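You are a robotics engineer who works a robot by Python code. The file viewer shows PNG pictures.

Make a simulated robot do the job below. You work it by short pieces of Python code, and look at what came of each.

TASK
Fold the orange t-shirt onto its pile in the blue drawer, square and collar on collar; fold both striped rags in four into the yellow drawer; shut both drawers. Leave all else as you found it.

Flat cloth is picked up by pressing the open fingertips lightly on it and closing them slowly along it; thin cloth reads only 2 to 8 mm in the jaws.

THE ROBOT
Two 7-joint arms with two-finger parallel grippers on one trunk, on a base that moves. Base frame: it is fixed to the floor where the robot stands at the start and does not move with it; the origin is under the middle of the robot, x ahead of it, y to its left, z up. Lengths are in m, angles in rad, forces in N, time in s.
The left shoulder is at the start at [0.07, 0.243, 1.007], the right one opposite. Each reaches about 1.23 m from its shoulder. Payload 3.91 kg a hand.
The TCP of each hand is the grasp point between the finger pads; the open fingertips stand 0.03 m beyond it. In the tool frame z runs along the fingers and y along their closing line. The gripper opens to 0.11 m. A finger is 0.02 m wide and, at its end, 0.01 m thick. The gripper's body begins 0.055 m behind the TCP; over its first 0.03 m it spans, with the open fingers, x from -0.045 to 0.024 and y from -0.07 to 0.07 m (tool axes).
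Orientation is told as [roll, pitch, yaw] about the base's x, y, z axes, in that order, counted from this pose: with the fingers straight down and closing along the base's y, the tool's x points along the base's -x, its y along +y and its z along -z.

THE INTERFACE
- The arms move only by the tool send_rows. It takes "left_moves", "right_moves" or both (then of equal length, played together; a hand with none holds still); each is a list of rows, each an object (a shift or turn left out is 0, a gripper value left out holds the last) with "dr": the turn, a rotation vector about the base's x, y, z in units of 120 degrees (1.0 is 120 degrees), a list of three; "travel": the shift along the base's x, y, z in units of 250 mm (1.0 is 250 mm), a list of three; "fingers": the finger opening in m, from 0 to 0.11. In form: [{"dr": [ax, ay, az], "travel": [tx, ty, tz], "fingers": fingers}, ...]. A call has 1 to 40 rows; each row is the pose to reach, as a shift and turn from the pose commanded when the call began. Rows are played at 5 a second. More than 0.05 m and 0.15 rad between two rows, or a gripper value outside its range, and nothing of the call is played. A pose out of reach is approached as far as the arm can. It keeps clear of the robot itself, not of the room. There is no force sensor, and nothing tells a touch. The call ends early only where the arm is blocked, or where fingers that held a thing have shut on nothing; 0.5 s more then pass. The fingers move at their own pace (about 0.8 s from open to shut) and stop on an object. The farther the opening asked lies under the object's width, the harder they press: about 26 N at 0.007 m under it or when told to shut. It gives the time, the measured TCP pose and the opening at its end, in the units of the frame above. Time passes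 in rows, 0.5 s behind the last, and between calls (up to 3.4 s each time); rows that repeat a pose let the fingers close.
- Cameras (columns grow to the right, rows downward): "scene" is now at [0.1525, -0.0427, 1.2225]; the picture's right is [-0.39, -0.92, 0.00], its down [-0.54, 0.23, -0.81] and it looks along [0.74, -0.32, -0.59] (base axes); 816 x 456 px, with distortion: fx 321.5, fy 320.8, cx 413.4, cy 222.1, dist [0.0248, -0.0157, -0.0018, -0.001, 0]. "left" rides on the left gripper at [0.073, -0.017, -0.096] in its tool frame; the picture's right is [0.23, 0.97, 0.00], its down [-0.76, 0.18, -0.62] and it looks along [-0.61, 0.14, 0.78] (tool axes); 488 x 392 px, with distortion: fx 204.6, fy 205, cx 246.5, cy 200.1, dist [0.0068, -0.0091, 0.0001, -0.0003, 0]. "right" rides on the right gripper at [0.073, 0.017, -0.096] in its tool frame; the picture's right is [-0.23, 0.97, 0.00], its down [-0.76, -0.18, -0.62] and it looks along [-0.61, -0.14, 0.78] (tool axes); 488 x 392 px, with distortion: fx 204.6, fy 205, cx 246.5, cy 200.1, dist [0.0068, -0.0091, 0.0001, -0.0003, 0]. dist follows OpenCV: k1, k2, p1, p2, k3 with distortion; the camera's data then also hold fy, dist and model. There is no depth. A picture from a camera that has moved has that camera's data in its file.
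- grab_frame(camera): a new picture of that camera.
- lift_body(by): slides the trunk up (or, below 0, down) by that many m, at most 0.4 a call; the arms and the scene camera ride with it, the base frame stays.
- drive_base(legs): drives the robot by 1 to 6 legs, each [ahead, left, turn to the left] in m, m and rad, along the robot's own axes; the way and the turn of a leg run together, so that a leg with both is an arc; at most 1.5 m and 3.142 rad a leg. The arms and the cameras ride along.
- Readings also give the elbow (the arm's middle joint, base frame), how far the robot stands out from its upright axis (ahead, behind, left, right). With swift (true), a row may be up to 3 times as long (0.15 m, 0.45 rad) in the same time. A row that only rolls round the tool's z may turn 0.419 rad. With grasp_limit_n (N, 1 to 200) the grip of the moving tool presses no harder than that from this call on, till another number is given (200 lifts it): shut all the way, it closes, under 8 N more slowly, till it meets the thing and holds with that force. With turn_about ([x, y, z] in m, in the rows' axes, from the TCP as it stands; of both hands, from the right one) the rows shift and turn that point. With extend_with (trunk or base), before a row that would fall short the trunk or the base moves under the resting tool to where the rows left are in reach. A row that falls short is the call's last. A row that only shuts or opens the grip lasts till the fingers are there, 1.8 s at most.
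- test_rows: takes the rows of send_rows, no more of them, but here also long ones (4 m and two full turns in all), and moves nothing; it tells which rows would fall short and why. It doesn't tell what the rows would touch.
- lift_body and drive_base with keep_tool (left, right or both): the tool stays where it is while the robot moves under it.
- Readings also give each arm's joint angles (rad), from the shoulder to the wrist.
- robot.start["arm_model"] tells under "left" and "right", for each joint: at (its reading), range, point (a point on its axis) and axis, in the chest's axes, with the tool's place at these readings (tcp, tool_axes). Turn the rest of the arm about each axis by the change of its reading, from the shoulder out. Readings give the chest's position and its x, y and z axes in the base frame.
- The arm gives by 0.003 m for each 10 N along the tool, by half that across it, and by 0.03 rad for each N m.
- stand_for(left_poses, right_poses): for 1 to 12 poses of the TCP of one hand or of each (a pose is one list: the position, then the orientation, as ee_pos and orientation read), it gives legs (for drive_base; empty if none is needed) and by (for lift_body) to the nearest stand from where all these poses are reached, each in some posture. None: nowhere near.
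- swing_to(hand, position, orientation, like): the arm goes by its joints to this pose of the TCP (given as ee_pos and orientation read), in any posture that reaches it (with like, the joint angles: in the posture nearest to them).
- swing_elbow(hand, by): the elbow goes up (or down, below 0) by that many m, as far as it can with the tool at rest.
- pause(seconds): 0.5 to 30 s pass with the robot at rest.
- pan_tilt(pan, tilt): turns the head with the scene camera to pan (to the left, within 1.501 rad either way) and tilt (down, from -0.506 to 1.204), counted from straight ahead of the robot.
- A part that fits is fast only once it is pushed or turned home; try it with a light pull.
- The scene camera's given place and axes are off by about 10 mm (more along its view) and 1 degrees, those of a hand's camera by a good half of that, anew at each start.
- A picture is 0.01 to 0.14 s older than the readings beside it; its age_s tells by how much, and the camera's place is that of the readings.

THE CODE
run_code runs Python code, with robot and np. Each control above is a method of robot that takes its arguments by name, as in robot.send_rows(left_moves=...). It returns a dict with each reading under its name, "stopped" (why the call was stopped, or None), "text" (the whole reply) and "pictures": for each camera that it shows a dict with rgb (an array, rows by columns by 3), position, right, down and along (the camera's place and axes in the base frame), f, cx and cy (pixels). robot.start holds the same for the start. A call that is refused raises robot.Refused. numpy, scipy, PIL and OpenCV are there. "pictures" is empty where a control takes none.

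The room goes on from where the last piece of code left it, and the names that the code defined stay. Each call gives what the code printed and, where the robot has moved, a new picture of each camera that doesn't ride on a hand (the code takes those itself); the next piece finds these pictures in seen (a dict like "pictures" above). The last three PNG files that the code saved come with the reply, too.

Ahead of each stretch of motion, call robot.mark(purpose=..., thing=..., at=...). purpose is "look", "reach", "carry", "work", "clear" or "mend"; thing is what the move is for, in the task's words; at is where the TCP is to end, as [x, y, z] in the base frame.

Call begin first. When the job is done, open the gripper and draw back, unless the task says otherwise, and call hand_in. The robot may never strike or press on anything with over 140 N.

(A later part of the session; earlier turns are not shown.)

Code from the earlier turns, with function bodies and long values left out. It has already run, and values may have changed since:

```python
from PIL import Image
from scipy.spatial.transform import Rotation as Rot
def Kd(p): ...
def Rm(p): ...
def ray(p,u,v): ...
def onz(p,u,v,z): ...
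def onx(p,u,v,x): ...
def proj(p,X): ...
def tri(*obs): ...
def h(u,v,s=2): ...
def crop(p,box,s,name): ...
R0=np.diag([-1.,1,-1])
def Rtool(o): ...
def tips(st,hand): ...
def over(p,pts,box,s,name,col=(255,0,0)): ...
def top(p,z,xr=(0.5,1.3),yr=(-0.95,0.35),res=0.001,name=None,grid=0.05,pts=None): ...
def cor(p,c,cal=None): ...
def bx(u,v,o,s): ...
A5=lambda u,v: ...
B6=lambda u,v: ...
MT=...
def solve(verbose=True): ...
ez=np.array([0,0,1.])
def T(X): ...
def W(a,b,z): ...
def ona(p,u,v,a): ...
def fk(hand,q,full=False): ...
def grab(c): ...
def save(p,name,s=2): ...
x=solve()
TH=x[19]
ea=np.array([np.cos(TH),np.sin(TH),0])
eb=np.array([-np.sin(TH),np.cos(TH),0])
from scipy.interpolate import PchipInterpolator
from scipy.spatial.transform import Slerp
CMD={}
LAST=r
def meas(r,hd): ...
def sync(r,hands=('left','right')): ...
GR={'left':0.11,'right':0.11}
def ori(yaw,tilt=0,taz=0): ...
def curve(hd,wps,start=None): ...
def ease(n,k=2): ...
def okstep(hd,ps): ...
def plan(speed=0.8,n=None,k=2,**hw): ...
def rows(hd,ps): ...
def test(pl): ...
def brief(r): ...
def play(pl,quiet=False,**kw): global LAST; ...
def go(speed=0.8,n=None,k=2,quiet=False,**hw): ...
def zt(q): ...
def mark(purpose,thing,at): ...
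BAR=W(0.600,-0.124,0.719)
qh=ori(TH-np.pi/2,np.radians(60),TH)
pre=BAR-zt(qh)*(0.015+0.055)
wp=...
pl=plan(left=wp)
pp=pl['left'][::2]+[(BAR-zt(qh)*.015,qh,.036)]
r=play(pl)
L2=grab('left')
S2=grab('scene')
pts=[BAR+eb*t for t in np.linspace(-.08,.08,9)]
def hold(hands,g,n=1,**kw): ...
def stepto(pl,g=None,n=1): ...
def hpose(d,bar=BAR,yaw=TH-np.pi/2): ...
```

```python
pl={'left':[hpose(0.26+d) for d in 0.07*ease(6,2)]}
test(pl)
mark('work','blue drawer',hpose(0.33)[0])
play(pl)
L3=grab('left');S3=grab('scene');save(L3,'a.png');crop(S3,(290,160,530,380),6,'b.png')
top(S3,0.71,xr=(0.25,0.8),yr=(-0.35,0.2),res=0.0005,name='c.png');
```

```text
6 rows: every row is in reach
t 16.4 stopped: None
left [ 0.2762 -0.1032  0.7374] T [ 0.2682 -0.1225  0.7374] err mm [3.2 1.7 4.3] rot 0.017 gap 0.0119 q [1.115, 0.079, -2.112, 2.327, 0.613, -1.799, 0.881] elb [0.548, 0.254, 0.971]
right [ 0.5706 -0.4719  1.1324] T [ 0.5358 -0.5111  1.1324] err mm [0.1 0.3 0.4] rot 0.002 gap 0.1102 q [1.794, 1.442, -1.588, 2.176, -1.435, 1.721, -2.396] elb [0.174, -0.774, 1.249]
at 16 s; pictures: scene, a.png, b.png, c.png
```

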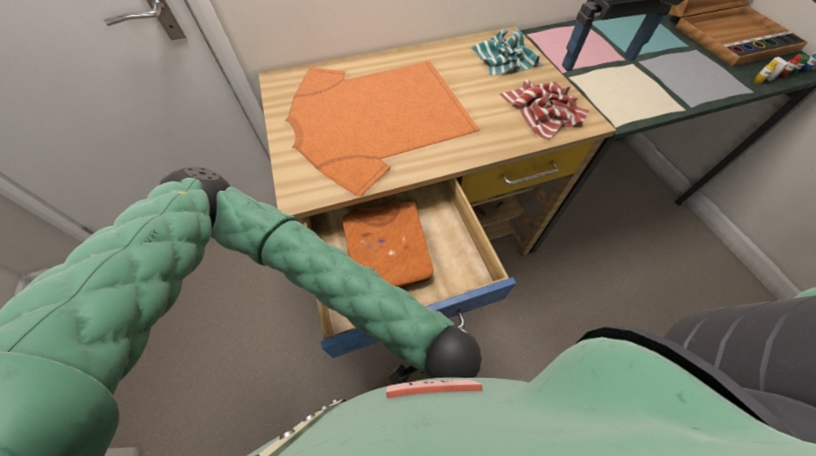

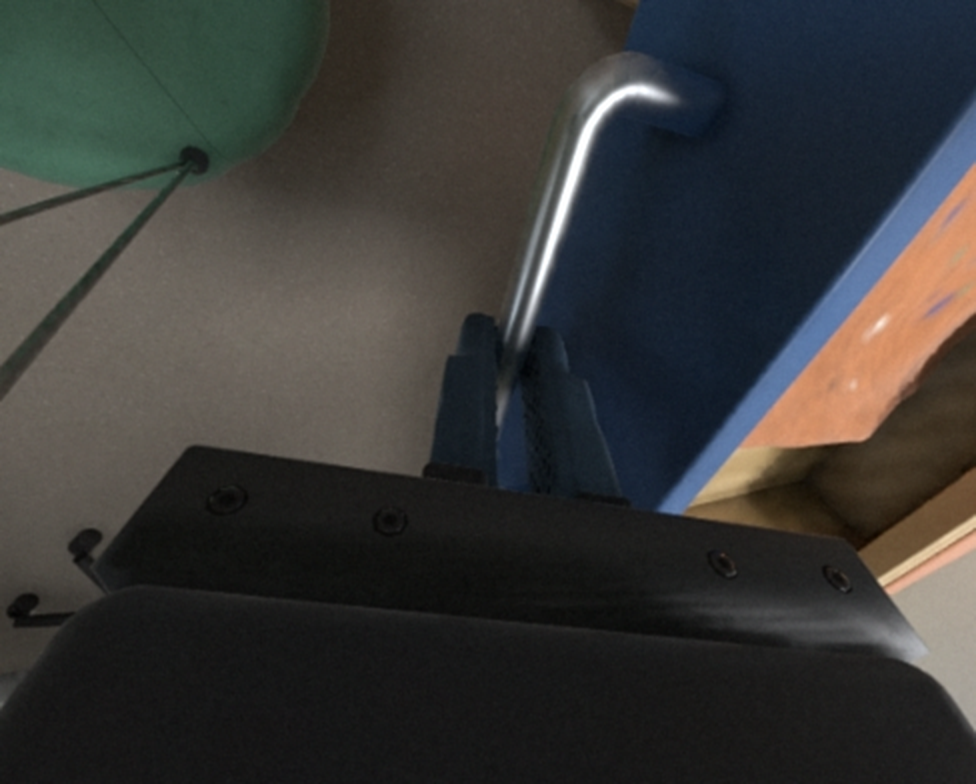

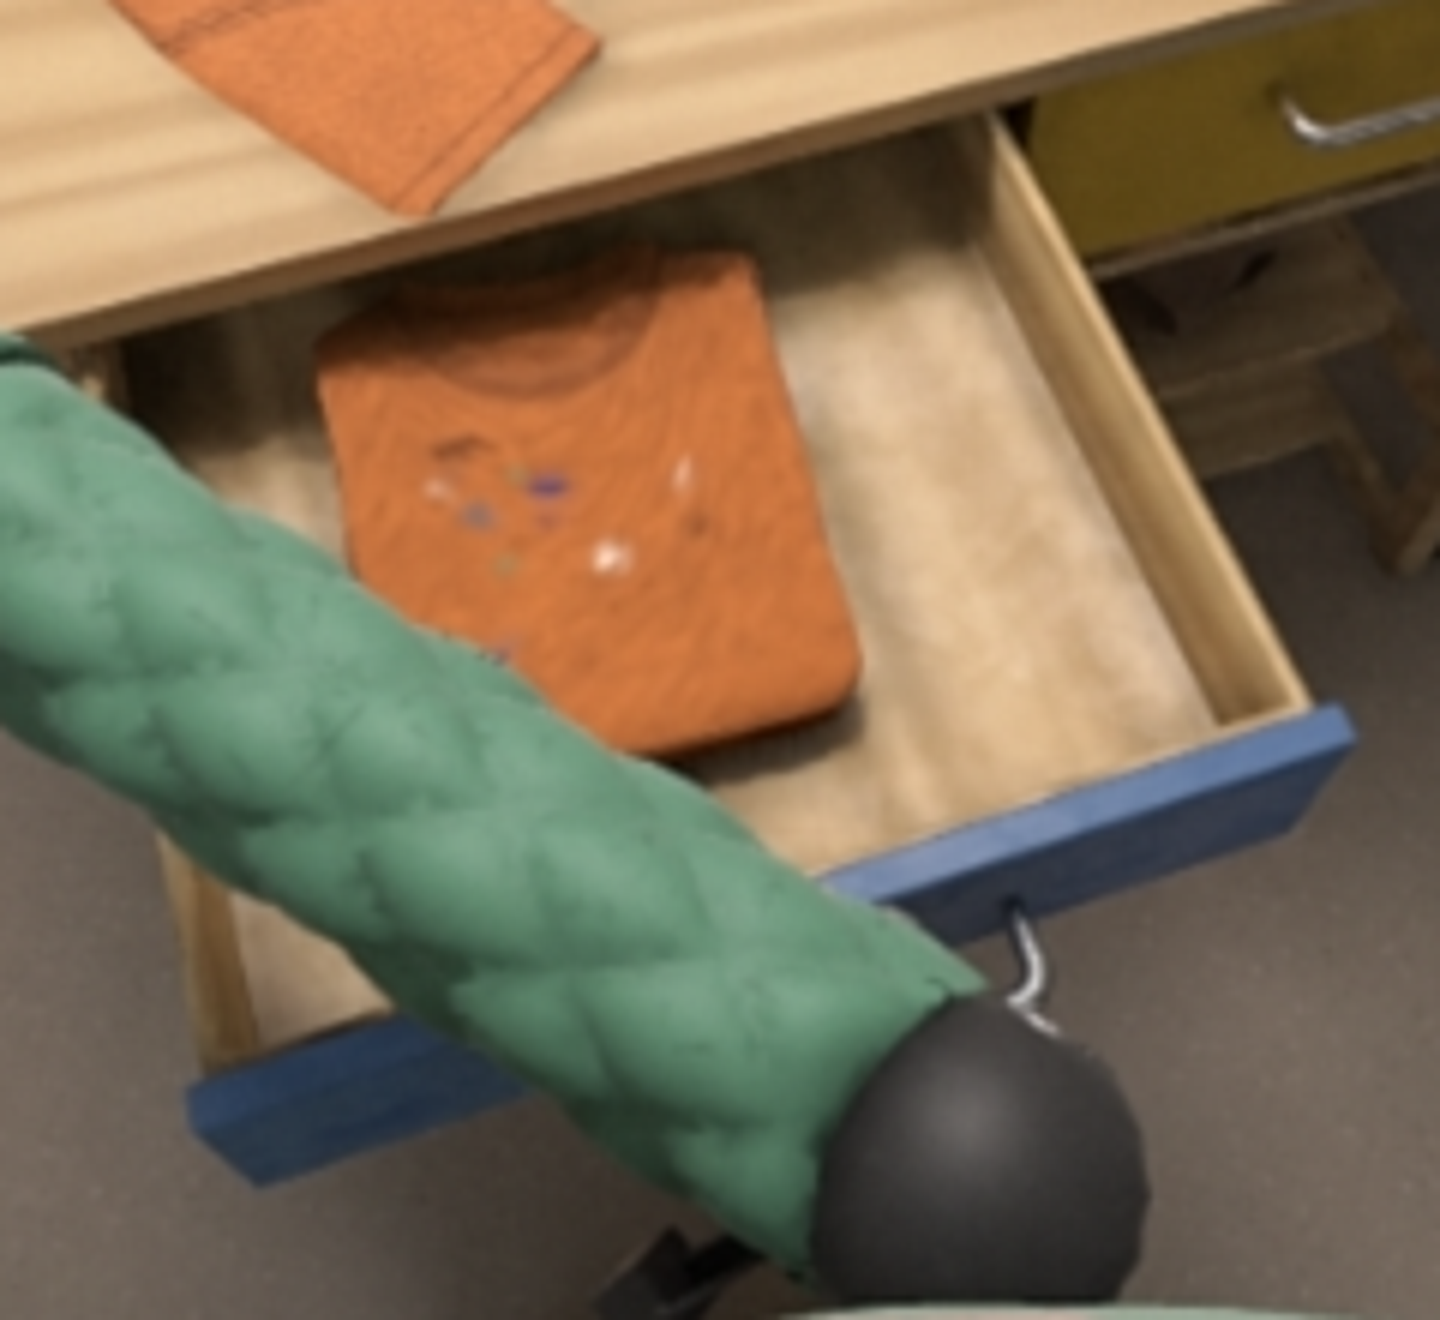

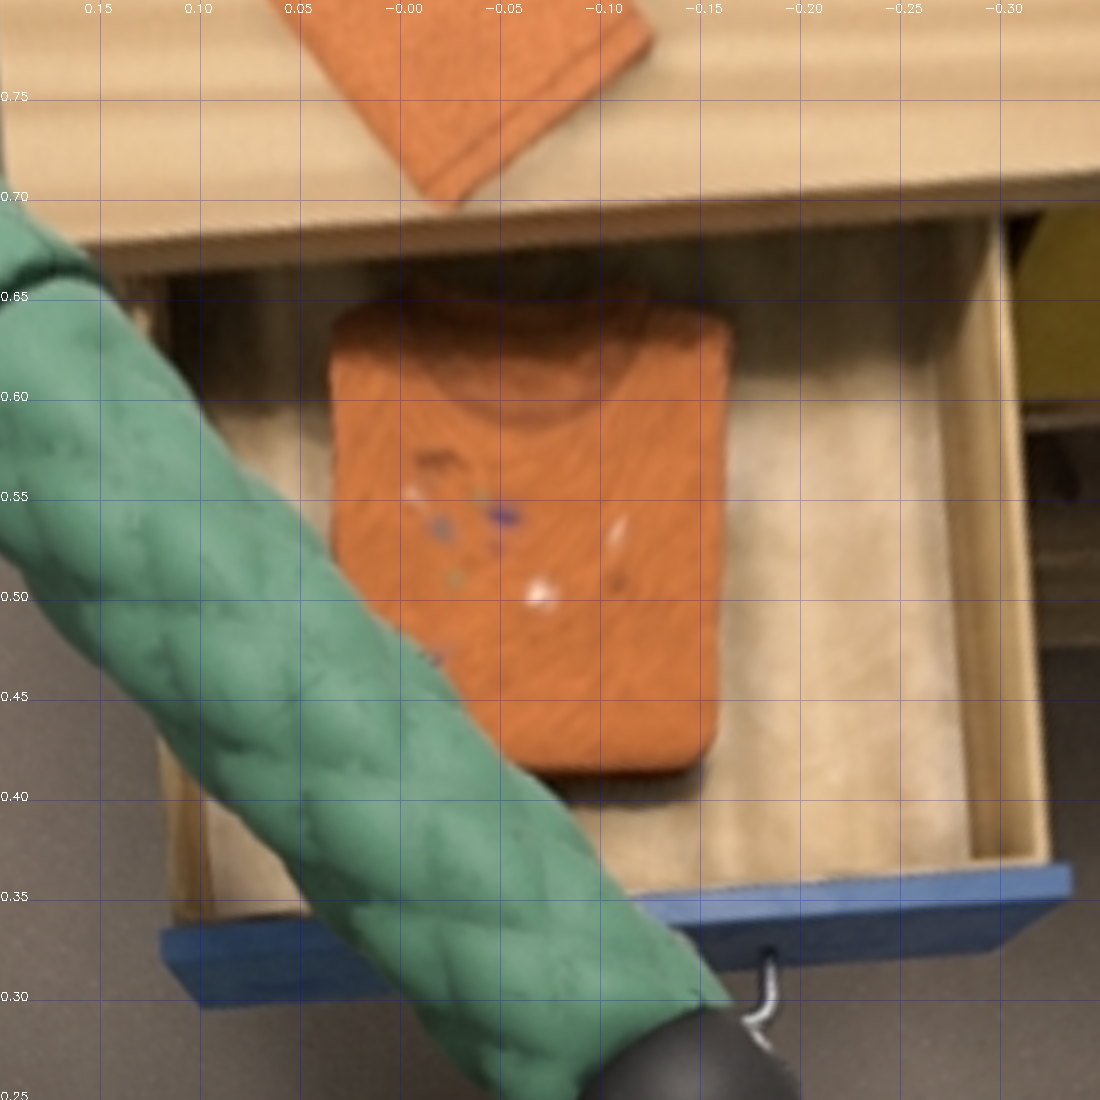

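```python
print(LAST['text'])
for uv in [(328,10),(315,80),(270,140),(195,182),(100,190),(0,175),(193,160),(0,218),(0,385)]:
    print(uv,[onz(L3,*h(*uv),z).round(2)[:2] for z in (0.7,0.5,0.3,0.1)])
print('casters',onz(L3,*h(85,545),0.03),onz(L3,*h(22,605),0.03))
print(L3['position'])
```

```text
time: 16.4
left_ee_pos: [0.2762, -0.1032, 0.7374]
left_orientation: [0.365, -0.003, -1.496]
left_finger_gap: 0.0119
left_joint angles: [1.115, 0.079, -2.112, 2.327, 0.613, -1.799, 0.881]
left_elbow: [0.548, 0.254, 0.971]
right_ee_pos: [0.5706, -0.4719, 1.1324]
right_orientation: [0.002, 0.004, 0.0]
right_finger_gap: 0.1102
right_joint angles: [1.794, 1.442, -1.588, 2.176, -1.435, 1.721, -2.396]
right_elbow: [0.174, -0.774, 1.249]
left joints allow a turn about the tool's z of: [2.269, -2.618]
trunk travel left (down, up): [-0.672, 0.268]
robot x, y, heading: [0.001, 0.0008, 0.003]
stands out: [0.65, 0.27, 0.35, 0.86]
chest position: [0.0093, -0.005, 1.2252]
chest axes: [[1.0, 0.0002, -0.0076], [-0.0002, 1.0, 0.0041], [0.0076, -0.0041, 1.0]]
head pan, tilt: [-0.251, 0.981]
(328, 10) [array([ 0.22, -0.03]), array([ 0.24, -0.03]), array([ 0.25, -0.02]), array([ 0.26, -0.02])]
(315, 80) [array([ 0.22, -0.05]), array([ 0.23, -0.06]), array([ 0.24, -0.08]), array([ 0.25, -0.09])]
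(270, 140) [array([ 0.21, -0.06]), array([ 0.21, -0.1 ]), array([ 0.2 , -0.14]), array([ 0.2 , -0.17])]
(195, 182) [array([ 0.2 , -0.07]), array([ 0.17, -0.13]), array([ 0.14, -0.19]), array([ 0.11, -0.25])]
(100, 190) [array([ 0.18, -0.08]), array([ 0.12, -0.15]), array([ 0.06, -0.21]), array([ 0.  , -0.28])]
(0, 175) [array([ 0.16, -0.08]), array([ 0.08, -0.15]), array([-0.01, -0.21]), array([-0.1 , -0.28])]
(193, 160) [array([ 0.2 , -0.07]), array([ 0.17, -0.12]), array([ 0.14, -0.17]), array([ 0.11, -0.22])]
(0, 218) [array([ 0.16, -0.09]), array([ 0.07, -0.17]), array([-0.02, -0.25]), array([-0.11, -0.34])]
(0, 385) [array([ 0.15, -0.13]), array([ 0.04, -0.29]), array([-0.07, -0.45]), array([-0.18, -0.61])]
casters [-0.21488317 -1.15167553  0.03      ] [-0.38930932 -1.37903694  0.03      ]
[ 0.21669269 -0.03647794  0.81930599]
at 16 s; pictures: none, as the robot has not moved
```

```python
p0,q0=CMD['right']
def probe(path,q=q0,pre=[]):
    ps=[(np.array(p,float),q,None) for p in pre+path]
    t=robot.test_rows(right_moves=rows('right',ps));print(t['text'][:260]);return t
ys=np.arange(-0.40,-0.05,-(-0.02))
print('side ys',list(enumerate(ys.round(2),3)))
probe([(0.0,y,0.66) for y in ys],q=ori(-np.pi/2),pre=[(0.4,-0.5,0.8),(0.1,-0.5,0.66)])
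ds=np.arange(0.40,0.05,-0.02)
print('diag',list(enumerate(ds.round(2),3)))
probe([(d*.707,-d*.707,0.66) for d in ds],q=ori(-np.pi/4),pre=[(0.4,-0.5,0.8),(0.35,-0.4,0.66)])
Sx=S3
print('pile white spot',tri((S3,*bx(607,556,(290,160),6)),(L3,*h(877,326))),'purple',tri((S3,*bx(549,486,(290,160),6)),(L3,*h(938,305))))
```

```text
side ys [(3, np.float64(-0.4)), (4, np.float64(-0.38)), (5, np.float64(-0.36)), (6, np.float64(-0.34)), (7, np.float64(-0.32)), (8, np.float64(-0.3)), (9, np.float64(-0.28)), (10, np.float64(-0.26)), (11, np.float64(-0.24)), (12, np.float64(-0.22)), (13, np.float64(-0.2)), (14, np.float64(-0.18)), (15, np.float64(-0.16)), (16, np.float64(-0.14)), (17, np.float64(-0.12)), (18, np.float64(-0.1)), (19, np.float64(-0.08)), (20, np.float64(-0.06))]
right hand would fall short: row 3, 4, 5, 6, 7, 8, 9, 10, 11, 12, 13, 14, 15, 16, 17, 18, 19, 20 (row 3: joint 3, 5 at its end (1 is at the shoulder); short by 0.126 m and 0.0 rad; no clear posture reaches the last pose from here; it does with the base -0.1 m 
diag [(3, np.float64(0.4)), (4, np.float64(0.38)), (5, np.float64(0.36)), (6, np.float64(0.34)), (7, np.float64(0.32)), (8, np.float64(0.3)), (9, np.float64(0.28)), (10, np.float64(0.26)), (11, np.float64(0.24)), (12, np.float64(0.22)), (13, np.float64(0.2)), (14, np.float64(0.18)), (15, np.float64(0.16)), (16, np.float64(0.14)), (17, np.float64(0.12)), (18, np.float64(0.1)), (19, np.float64(0.08)), (20, np.float64(0.06))]
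right hand would fall short: row 11, 12, 13, 14, 15, 16, 17, 18, 19, 20 (row 11: the arm would meet the other arm; short by 0.009 m and 0.0 rad; another posture of the arm reaches the last pose; with extend_with the robot looks for a place from which the rows 
pile white spot (array([ 0.5005, -0.0703,  0.7157]), [0.0016, 0.0016]) purple (array([ 0.5376, -0.0529,  0.7179]), [0.0007, 0.0007])
at 16 s; pictures: scene
```

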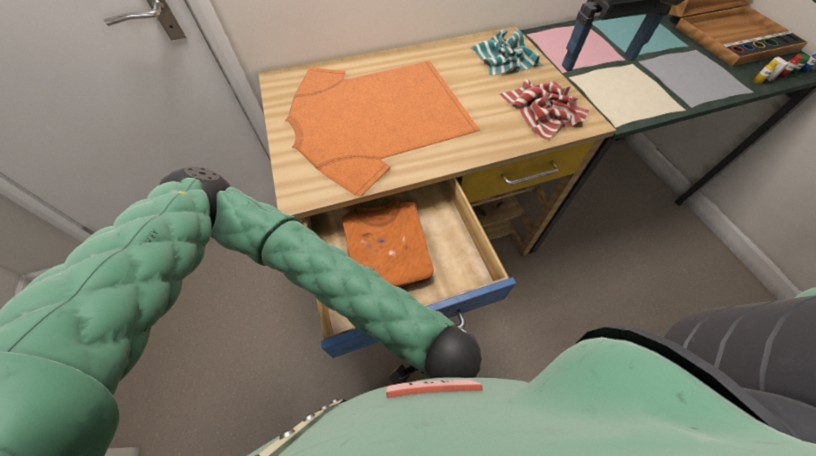

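```python
def onb(p,u,v,b):
    o,w=ray(p,u,v);return o+w*(b-o@eb)/(w@eb)
print('back corner',T(onb(L3,*h(808,482),-0.312)),T(onz(L3,*h(808,482),0.685)))
def hpose(d,bar=BAR,yaw=TH-np.pi/2):
    q=ori(yaw,np.radians(np.interp(d,[0.06,0.33,0.39],[60,20,3])),TH);return (bar-ea*d-zt(q)*.015,q,0.0)
ds=np.arange(0.34,0.44,0.01);print(ds)
test({'left':[hpose(d) for d in ds]});
```

```text
back corner [ 0.7055 -0.312   0.6912] [ 0.7295 -0.3247  0.685 ]
[0.34 0.35 0.36 0.37 0.38 0.39 0.4  0.41 0.42 0.43]
10 rows: left hand would fall short: row 8, 9, 10 (row 8: the arm would meet the robot's body; short by 0.008 m and 0.0 rad; the last pose is in reach with the trunk moved by 0.05 m; with extend_with the robot looks for a place from which the rows are in reach)
at 16 s; pictures: scene
```

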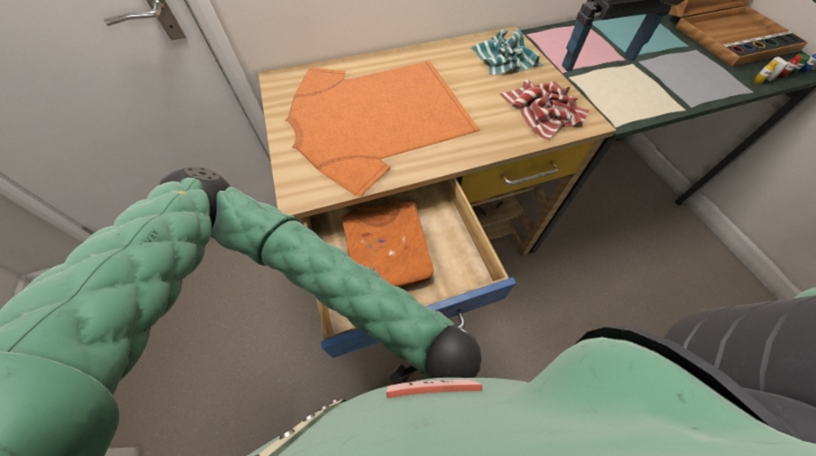

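```python
D=0.33
mark('work','blue drawer',hpose(0.39)[0])
while D<0.389:
    r=play({'left':[hpose(D+0.0075),hpose(D+0.015)]},quiet=True);D+=0.015
    p,q=meas(r,'left');e=T(p-CMD['left'][0]);print(round(D,3),e,round((q*CMD['left'][1].inv()).magnitude(),3),r['left_finger_gap'])
    if e[0]>0.007: break
L3=grab('left');S3=grab('scene');save(L3,'a.png');crop(S3,(290,160,530,380),6,'b.png')
```

```text
0.345 [0.0032 0.0015 0.0048] 0.017 0.0119
0.36 [0.0061 0.0015 0.0051] 0.025 0.0119
0.375 [0.0145 0.0014 0.0042] 0.047 0.0248
at 19 s; pictures: scene, a.png, b.png
```

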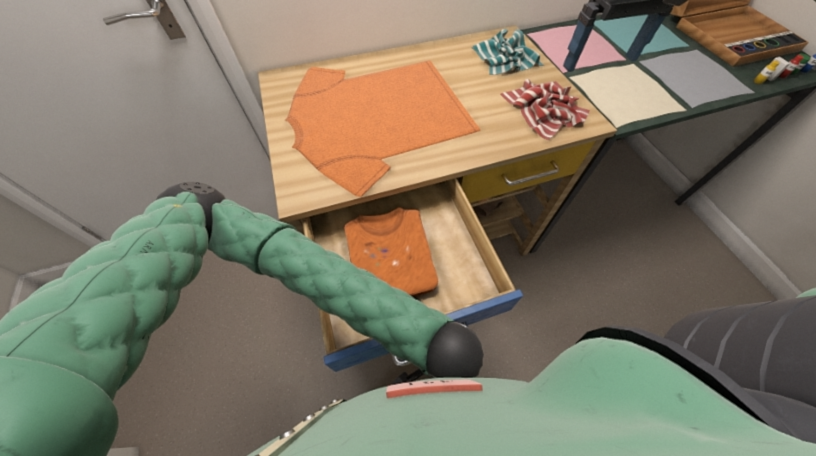

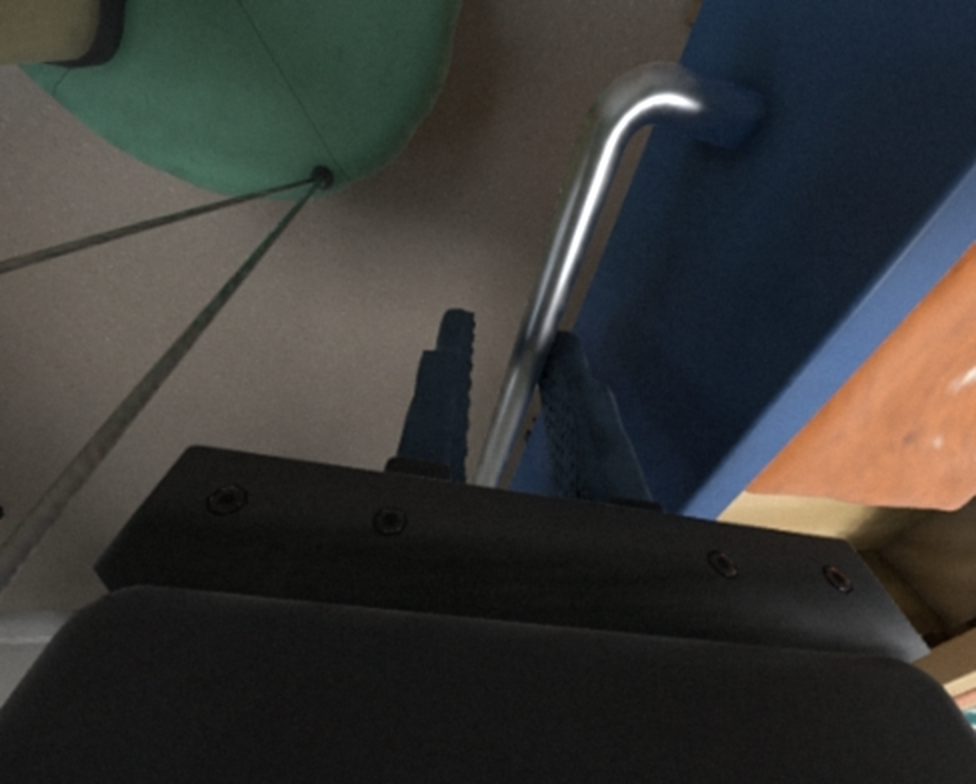

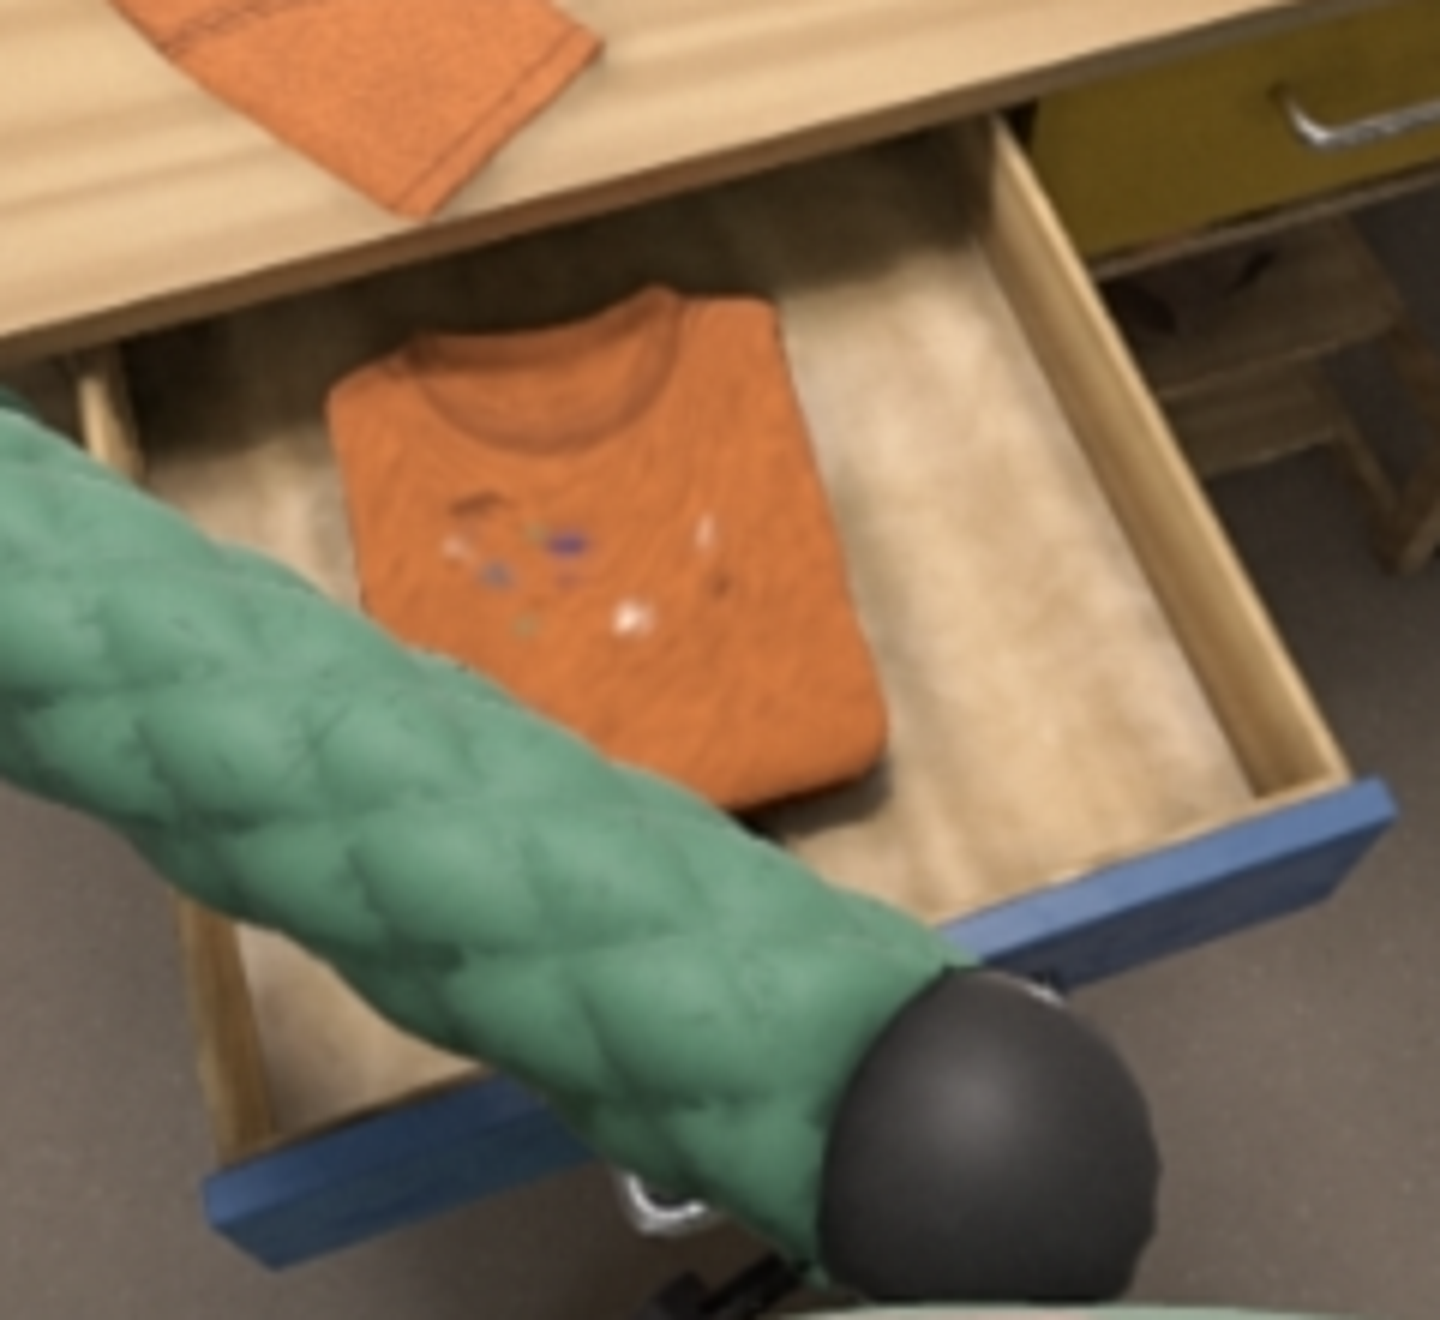

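```python
for uv in [(125,5),(118,50),(95,66),(50,62),(0,64),(320,178),(0,268),(0,570)]:
    print(uv,[onz(L3,*h(*uv),z).round(3)[:2] for z in (0.7,0.55,0.4,0.3,0.2)])
# shirt frame
c0=np.array([0.8888,0.1297,0]);c1=np.array([0.9484,-0.367,0])
ev=(c1-c0)/np.linalg.norm(c1-c0);eu=np.array([-ev[1],ev[0],0]);PH=np.arctan2(eu[1],eu[0]);print(PH,eu,ev)
def SW(u,v,z): return c0+u*eu+v*ev+z*ez
def SU(X): X=np.array(X,float);return np.array([(X-c0)@eu,(X-c0)@ev,X[2]]).round(4)
for i,n in enumerate(MT):
    if MT[n][0]: print(n,SU(x[23+3*i:26+3*i]))
p,q,_=hpose(0.354)
pl={'left':[(hpose(0.362)[0],hpose(0.362)[1],0.0),(p,q,0.032),(p,q,0.032)]}
sv=CMD['left'];CMD['left']=(p,q);GR['left']=0.032
up=plan(left=[(p-zt(q)*0.05,q,0.032),(np.array([0.33,-0.06,0.90]),None,0.036),(np.array([0.56,0.0,0.97]),ori(PH-np.pi/2),0.04)])
CMD['left']=sv;GR['left']=0
pl['left']+=up['left'];test(pl)
mark('clear','blue drawer',pl['left'][-1][0])
play(pl)
L4=grab('left');S4=grab('scene');save(L4,'a.png');crop(S4,(290,160,530,380),6,'b.png')
```

```text
(125, 5) [array([ 0.146, -0.047]), array([ 0.08 , -0.058]), array([ 0.015, -0.068]), array([-0.029, -0.075]), array([-0.072, -0.082])]
(118, 50) [array([ 0.143, -0.056]), array([ 0.075, -0.076]), array([ 0.007, -0.096]), array([-0.039, -0.11 ]), array([-0.085, -0.123])]
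(95, 66) [array([ 0.138, -0.06 ]), array([ 0.064, -0.085]), array([-0.01 , -0.111]), array([-0.06 , -0.128]), array([-0.109, -0.145])]
(50, 62) [array([ 0.129, -0.062]), array([ 0.045, -0.089]), array([-0.039, -0.116]), array([-0.095, -0.134]), array([-0.151, -0.152])]
(0, 64) [array([ 0.119, -0.064]), array([ 0.024, -0.095]), array([-0.072, -0.126]), array([-0.136, -0.146]), array([-0.2  , -0.166])]
(320, 178) [array([ 0.185, -0.071]), array([ 0.166, -0.108]), array([ 0.147, -0.146]), array([ 0.134, -0.171]), array([ 0.122, -0.196])]
(0, 268) [array([ 0.105, -0.115]), array([-0.007, -0.204]), array([-0.119, -0.294]), array([-0.194, -0.353]), array([-0.269, -0.413])]
(0, 570) [array([ 0.056, -0.275]), array([-0.114, -0.549]), array([-0.284, -0.824]), array([-0.397, -1.007]), array([-0.51 , -1.189])]
0.11942098717915565 [0.99287778 0.11913734 0.        ] [ 0.11913734 -0.99287778  0.        ]
collarN [-5.650e-02 -5.000e-04  8.004e-01]
collarF [5.640e-02 6.000e-04 8.005e-01]
tabR [-0.3184  0.8519  0.8   ]
red [-0.2818  0.654   0.8023]
hemN [-0.1786  0.4994  0.8007]
hemF [0.1787 0.501  0.8008]
slFlow [0.2177 0.2199 0.8019]
slFtop [0.2768 0.117  0.8012]
slNlow [-0.2192  0.2195  0.8008]
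slNtop [-0.2803  0.1222  0.8007]
pitN [-0.1835  0.2088  0.8015]
pitF [0.1799 0.2058 0.8007]
shF [0.1508 0.0438 0.8015]
shN [-0.1549  0.0439  0.8016]
tabFL [ 0.3108 -0.0409  0.8006]
tabNL [-0.2743 -0.0693  0.8007]
17 rows: left hand would fall short: row 5, 6 (row 5: the arm would meet the robot's body; short by 0.022 m and 0.0 rad; another posture of the arm reaches the last pose; with extend_with the robot looks for a place from which the rows are in reach)
t 22.6 stopped: None
left [ 0.244  -0.1062  0.7518] T [ 0.2359 -0.1232  0.7518] err mm [-316.  -106.2 -218.2] rot 0.232 gap 0.0316 q [1.08, 0.089, -2.056, 2.358, 0.71, -1.765, 0.871] elb [0.539, 0.258, 0.956]
right [ 0.5705 -0.4721  1.1325] T [ 0.5357 -0.5113  1.1325] err mm [0.  0.1 0.5] rot 0.0 gap 0.1102 q [1.792, 1.438, -1.588, 2.175, -1.435, 1.721, -2.395] elb [0.175, -0.774, 1.249]
at 23 s; pictures: scene, a.png, b.png
```

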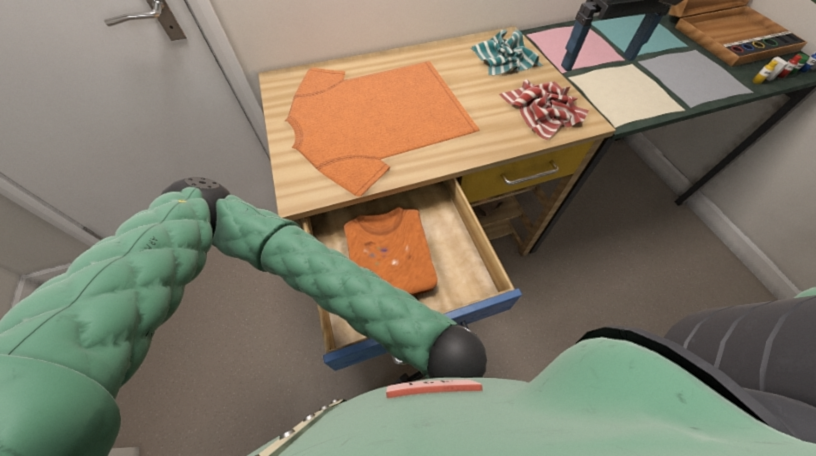

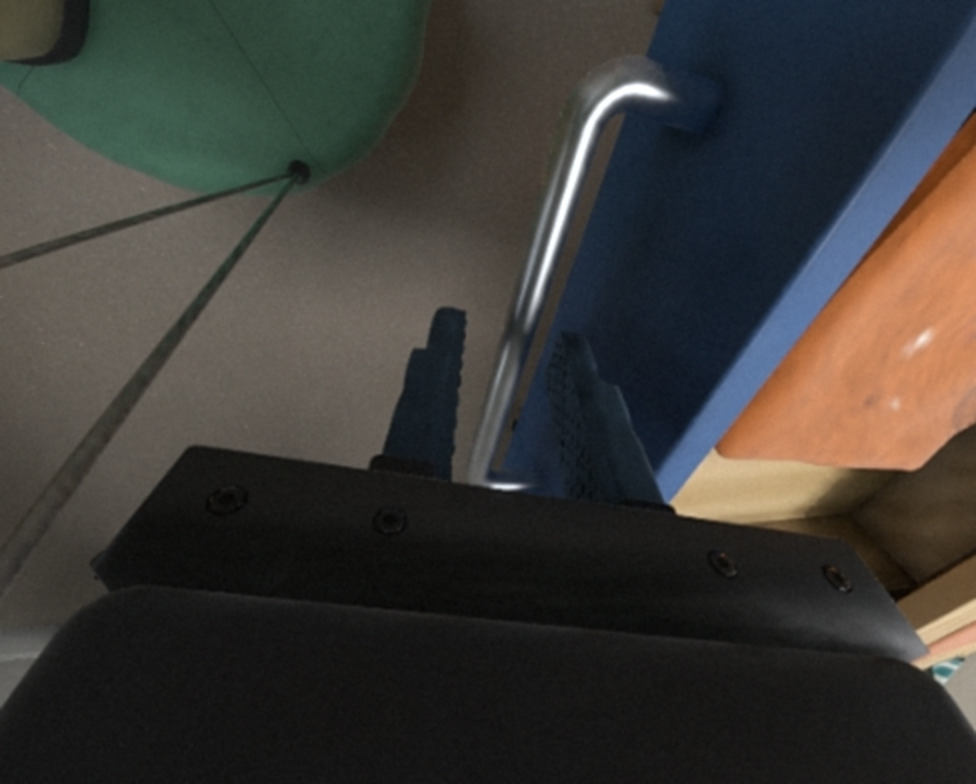

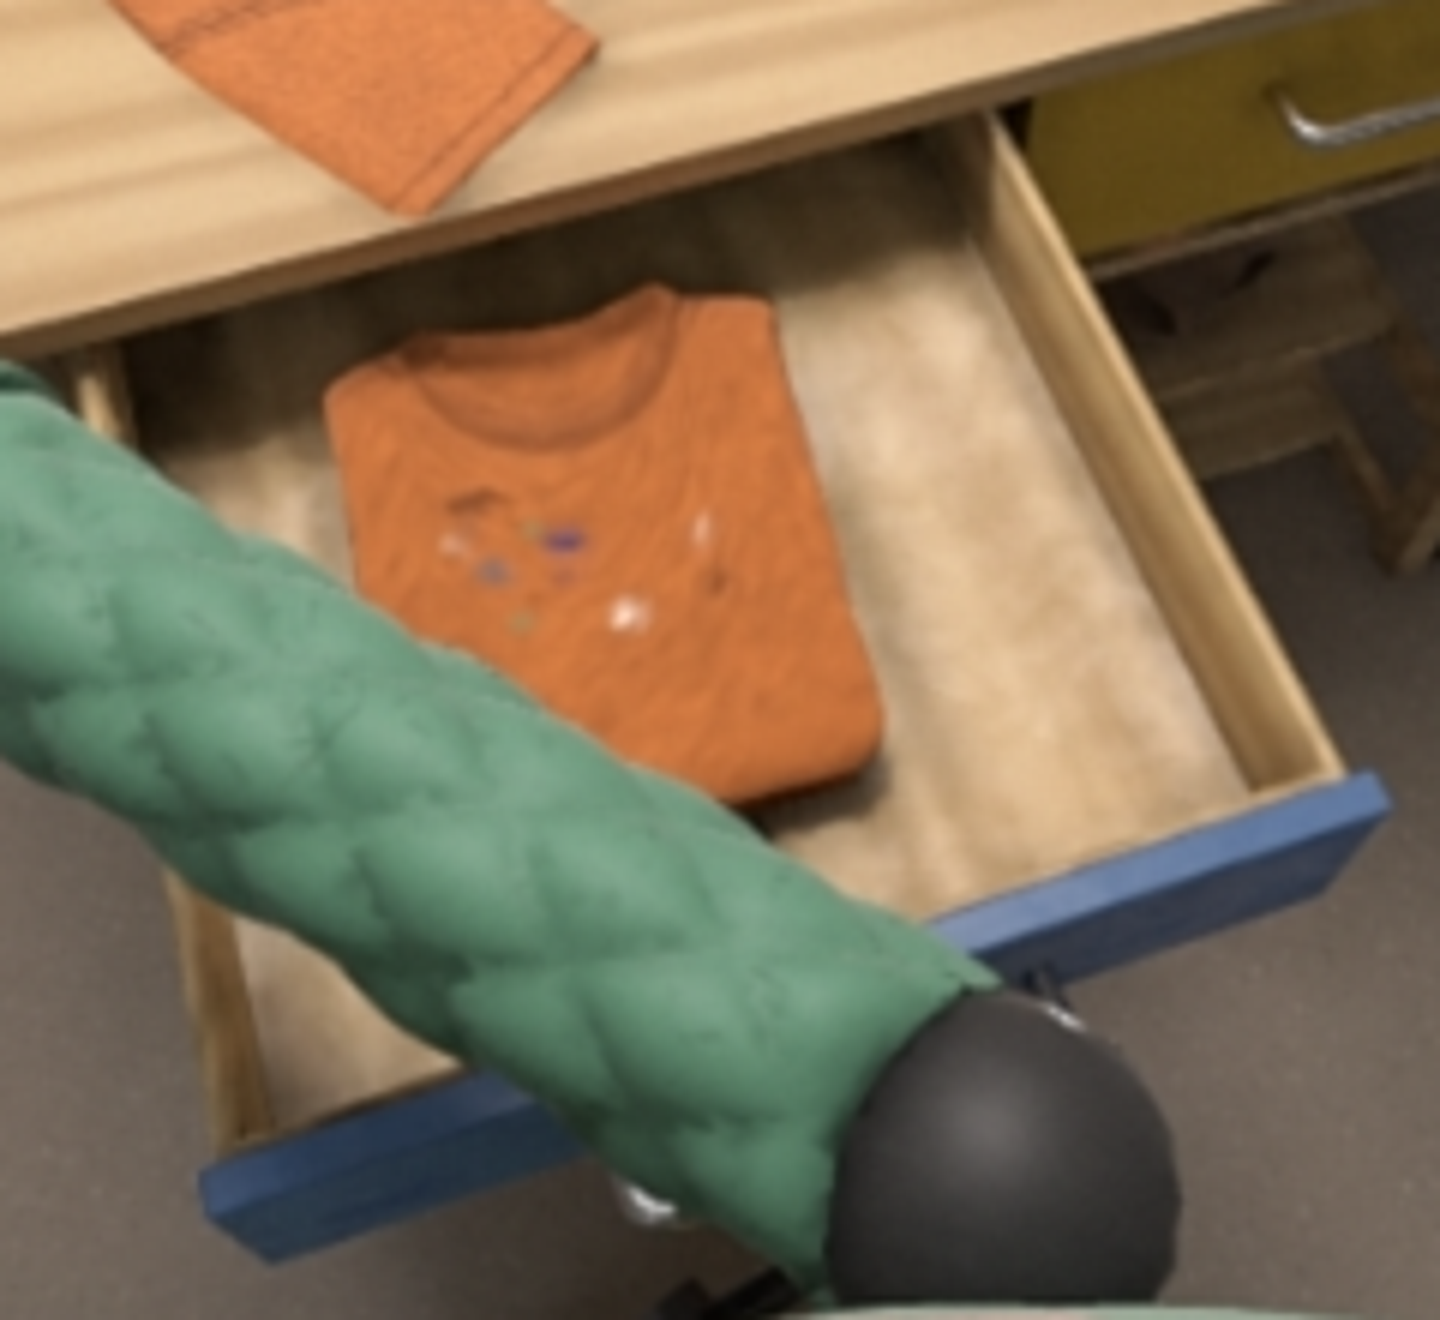

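```python
print(LAST['text'][:400])
sync(LAST);GR['left']=0.032
def test(pl,must=True):
    n=len(next(iter(pl.values())));idx=np.unique(np.linspace(0,n-1,min(n,40)).round().astype(int))
    t=robot.test_rows(**{hd+'_moves':rows(hd,[ps[i] for i in idx]) for hd,ps in pl.items()})
    ok='every row is in reach' in t['text'] and 'short' not in t['text']
    print(n,'rows:',t['text'][:500])
    if must and not ok: raise RuntimeError('test failed')
    return ok
def play(pl,quiet=False,check=True,**kw):
    global LAST
    n=len(next(iter(pl.values())))
    if check: test(pl)
    for i in range(0,n,40):
        r=robot.send_rows(**{hd+'_moves':rows(hd,ps[i:i+40]) for hd,ps in pl.items()},**kw);LAST=r;far=False
        for hd,ps in pl.items():
            e=ps[min(i+40,n)-1];CMD[hd]=(np.array(e[0],float),e[1])
            if e[2] is not None: GR[hd]=e[2]
            far|=np.linalg.norm(meas(r,hd)[0]-CMD[hd][0])>0.02
        if r['stopped'] or far:
            print(r['text']);brief(r);sync(r,pl.keys());raise RuntimeError('stopped: '+str(r['stopped']))
    if not quiet: brief(r)
    return r
yh=TH-np.pi/2
pl=plan(left=[(W(0.238,-0.123,0.785),ori(yh,np.radians(0),TH)),(W(0.255,-0.115,0.83),ori(yh,np.radians(-10),TH)),(np.array([0.38,-0.05,0.89]),ori(yh,np.radians(-5),TH),0.036),(np.array([0.56,0.0,0.97]),ori(PH-np.pi/2),0.04)])
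mark('clear','blue drawer',pl['left'][-1][0])
play(pl)
L4=grab('left');S4=grab('scene');save(L4,'a.png');crop(S4,(290,160,530,380),6,'b.png')
```

```text
time: 22.6
left_ee_pos: [0.244, -0.1062, 0.7518]
left_orientation: [0.227, 0.0, -1.501]
left_finger_gap: 0.0316
left_joint angles: [1.08, 0.089, -2.056, 2.358, 0.71, -1.765, 0.871]
left_elbow: [0.539, 0.258, 0.956]
left hand out of reach, approached as far as the arm can: row 5 (row 5: the arm would meet the robot's body; short by 0.022 m and 0.0 rad)
right_ee_pos: [0.5705, -0.4721, 1.1325]
right_
14 rows: every row is in reach
t 26.0 stopped: None
left [5.601e-01 4.000e-04 9.703e-01] T [ 0.5587 -0.0392  0.9703] err mm [0.1 0.4 0.3] rot 0.006 gap 0.0408 q [1.421, 0.574, -1.546, 2.197, 1.429, -1.59, 0.166] elb [0.539, 0.505, 1.157]
right [ 0.5705 -0.4723  1.1322] T [ 0.5356 -0.5115  1.1322] err mm [ 0.  -0.2 -0.3] rot 0.0 gap 0.1102 q [1.792, 1.445, -1.588, 2.176, -1.436, 1.717, -2.4] elb [0.172, -0.774, 1.249]
at 26 s; pictures: scene, a.png, b.png
```

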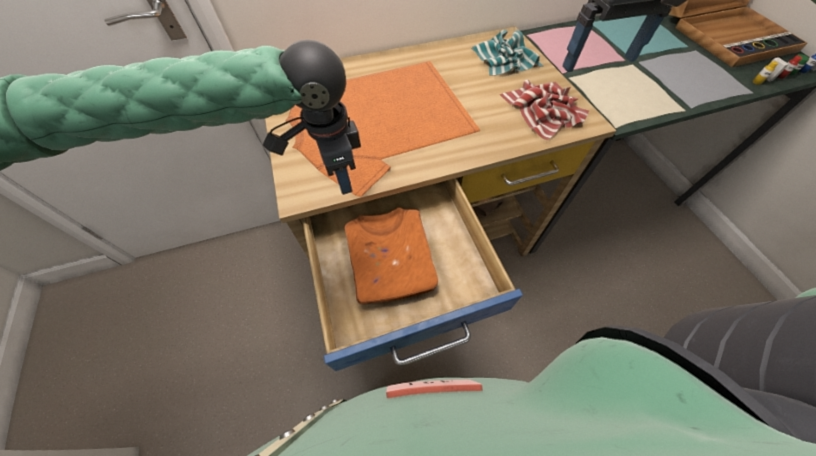

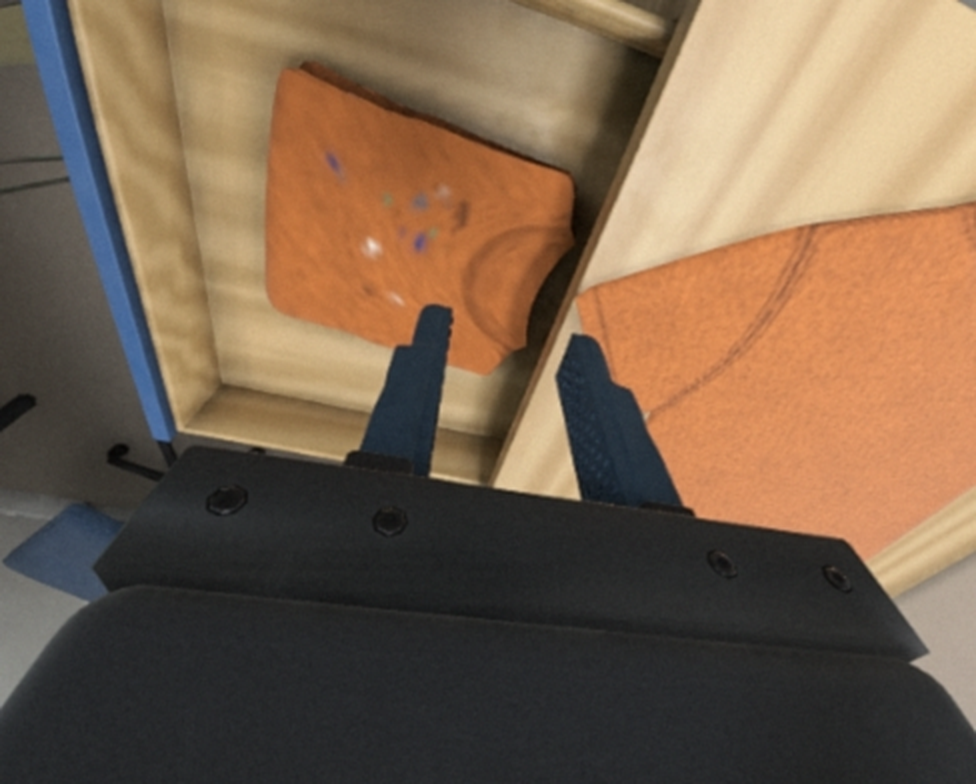

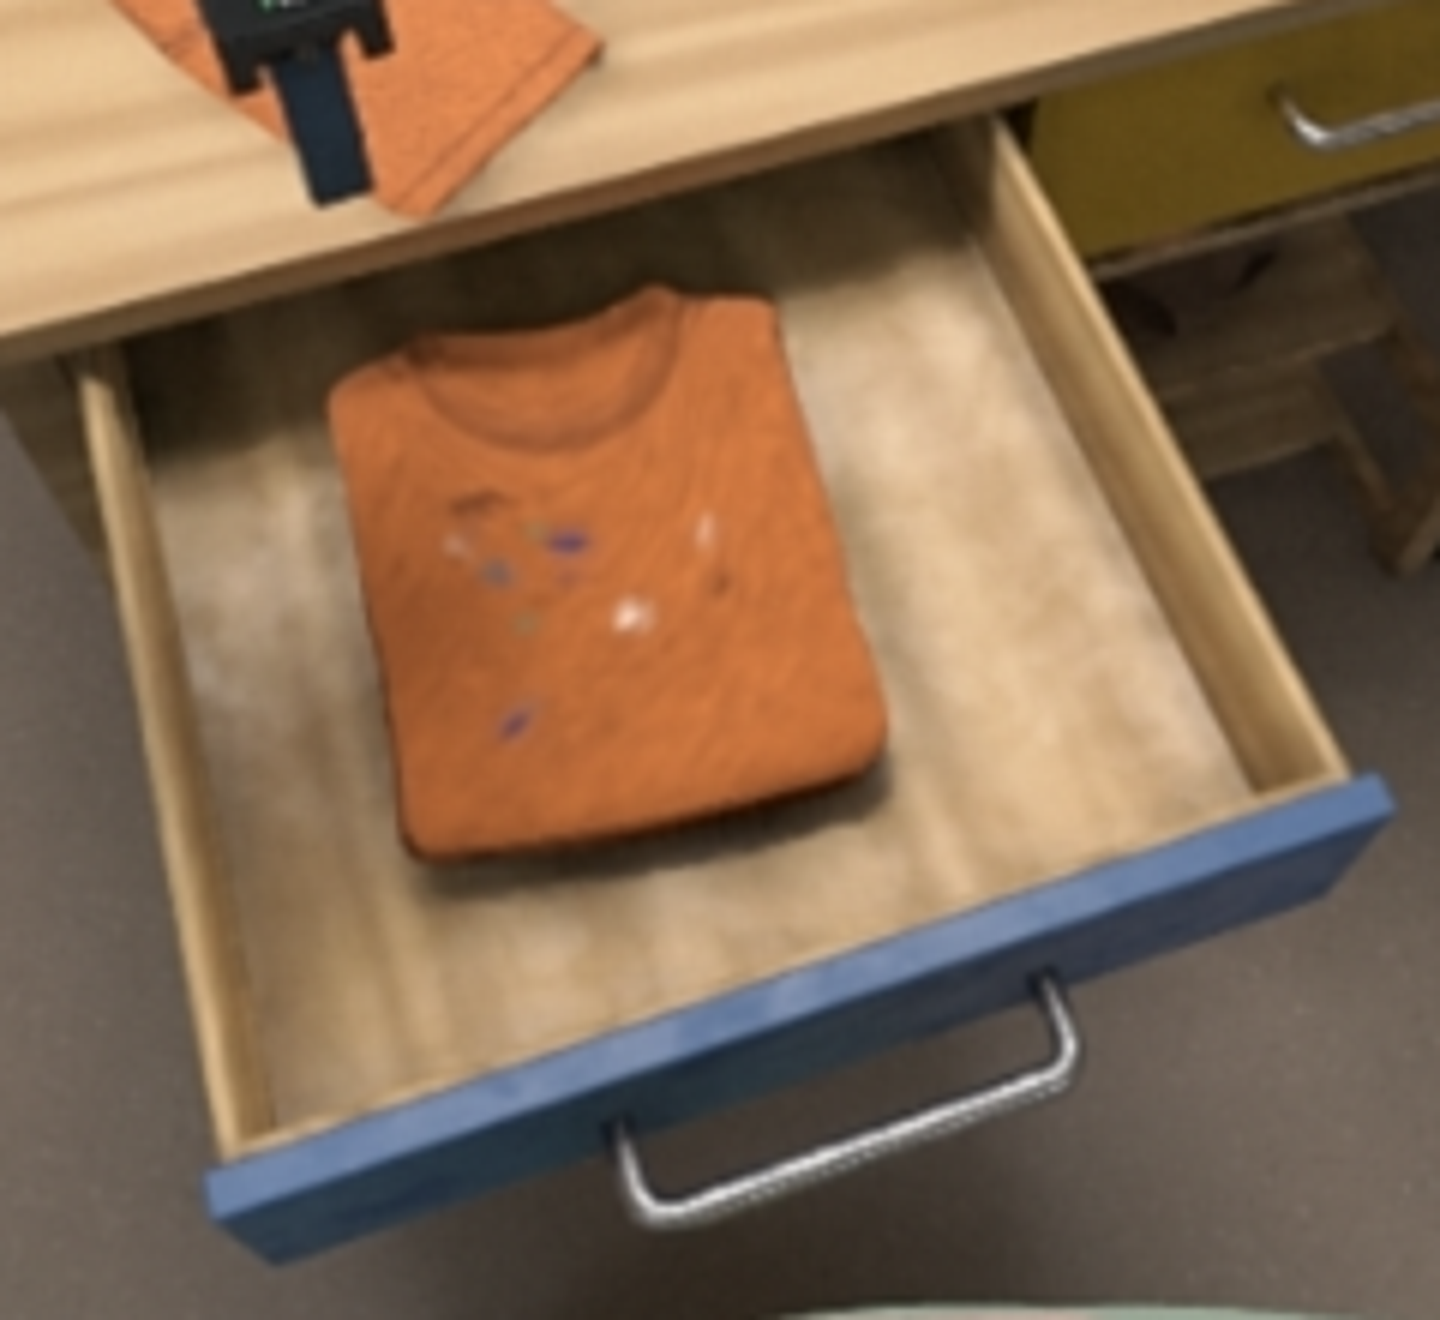

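```python
B=lambda u,v:bx(u,v,(290,160),6)
for n,a,b in [('white',(629,616),(372,246)),('purple',(567,542),(420,243)),('blue',(497,573),(420,202)),('purple2',(516,724),(333,160)),('collarR',(662,287),(527,347)),('collarL',(414,335),(575,243))]:
    print(n,tri((S4,*B(*a)),(L4,*h(*b))))
print('floor corner',T(onb(L4,*h(222,383),-0.312)),'front top',T(tri((S4,*B(1352,783)),(L4,*h(172,433)))[0]))
a=top(S4,0.716,xr=(0.3,0.7),yr=(-0.25,0.1),res=0.0005);b=top(L4,0.716,xr=(0.3,0.7),yr=(-0.25,0.1),res=0.0005)
Image.fromarray(np.hstack([a,b])).save('a.png')
```

```text
white (array([ 0.4712, -0.0708,  0.7189]), [0.0001, 0.0001])
purple (array([ 0.5085, -0.0535,  0.7223]), [0.0003, 0.0003])
blue (array([ 0.5015, -0.0232,  0.7226]), [0.0002, 0.0002])
purple2 (array([ 0.4353, -0.0176,  0.7226]), [0.0006, 0.0006])
collarR (array([ 0.6325, -0.1222,  0.7088]), [0.0007, 0.0007])
collarL (array([ 0.6288, -0.0107,  0.7176]), [0.0018, 0.0018])
floor corner [ 0.3111 -0.312   0.6941] front top [ 0.2985 -0.3244  0.767 ]
at 26 s; pictures: a.png
```

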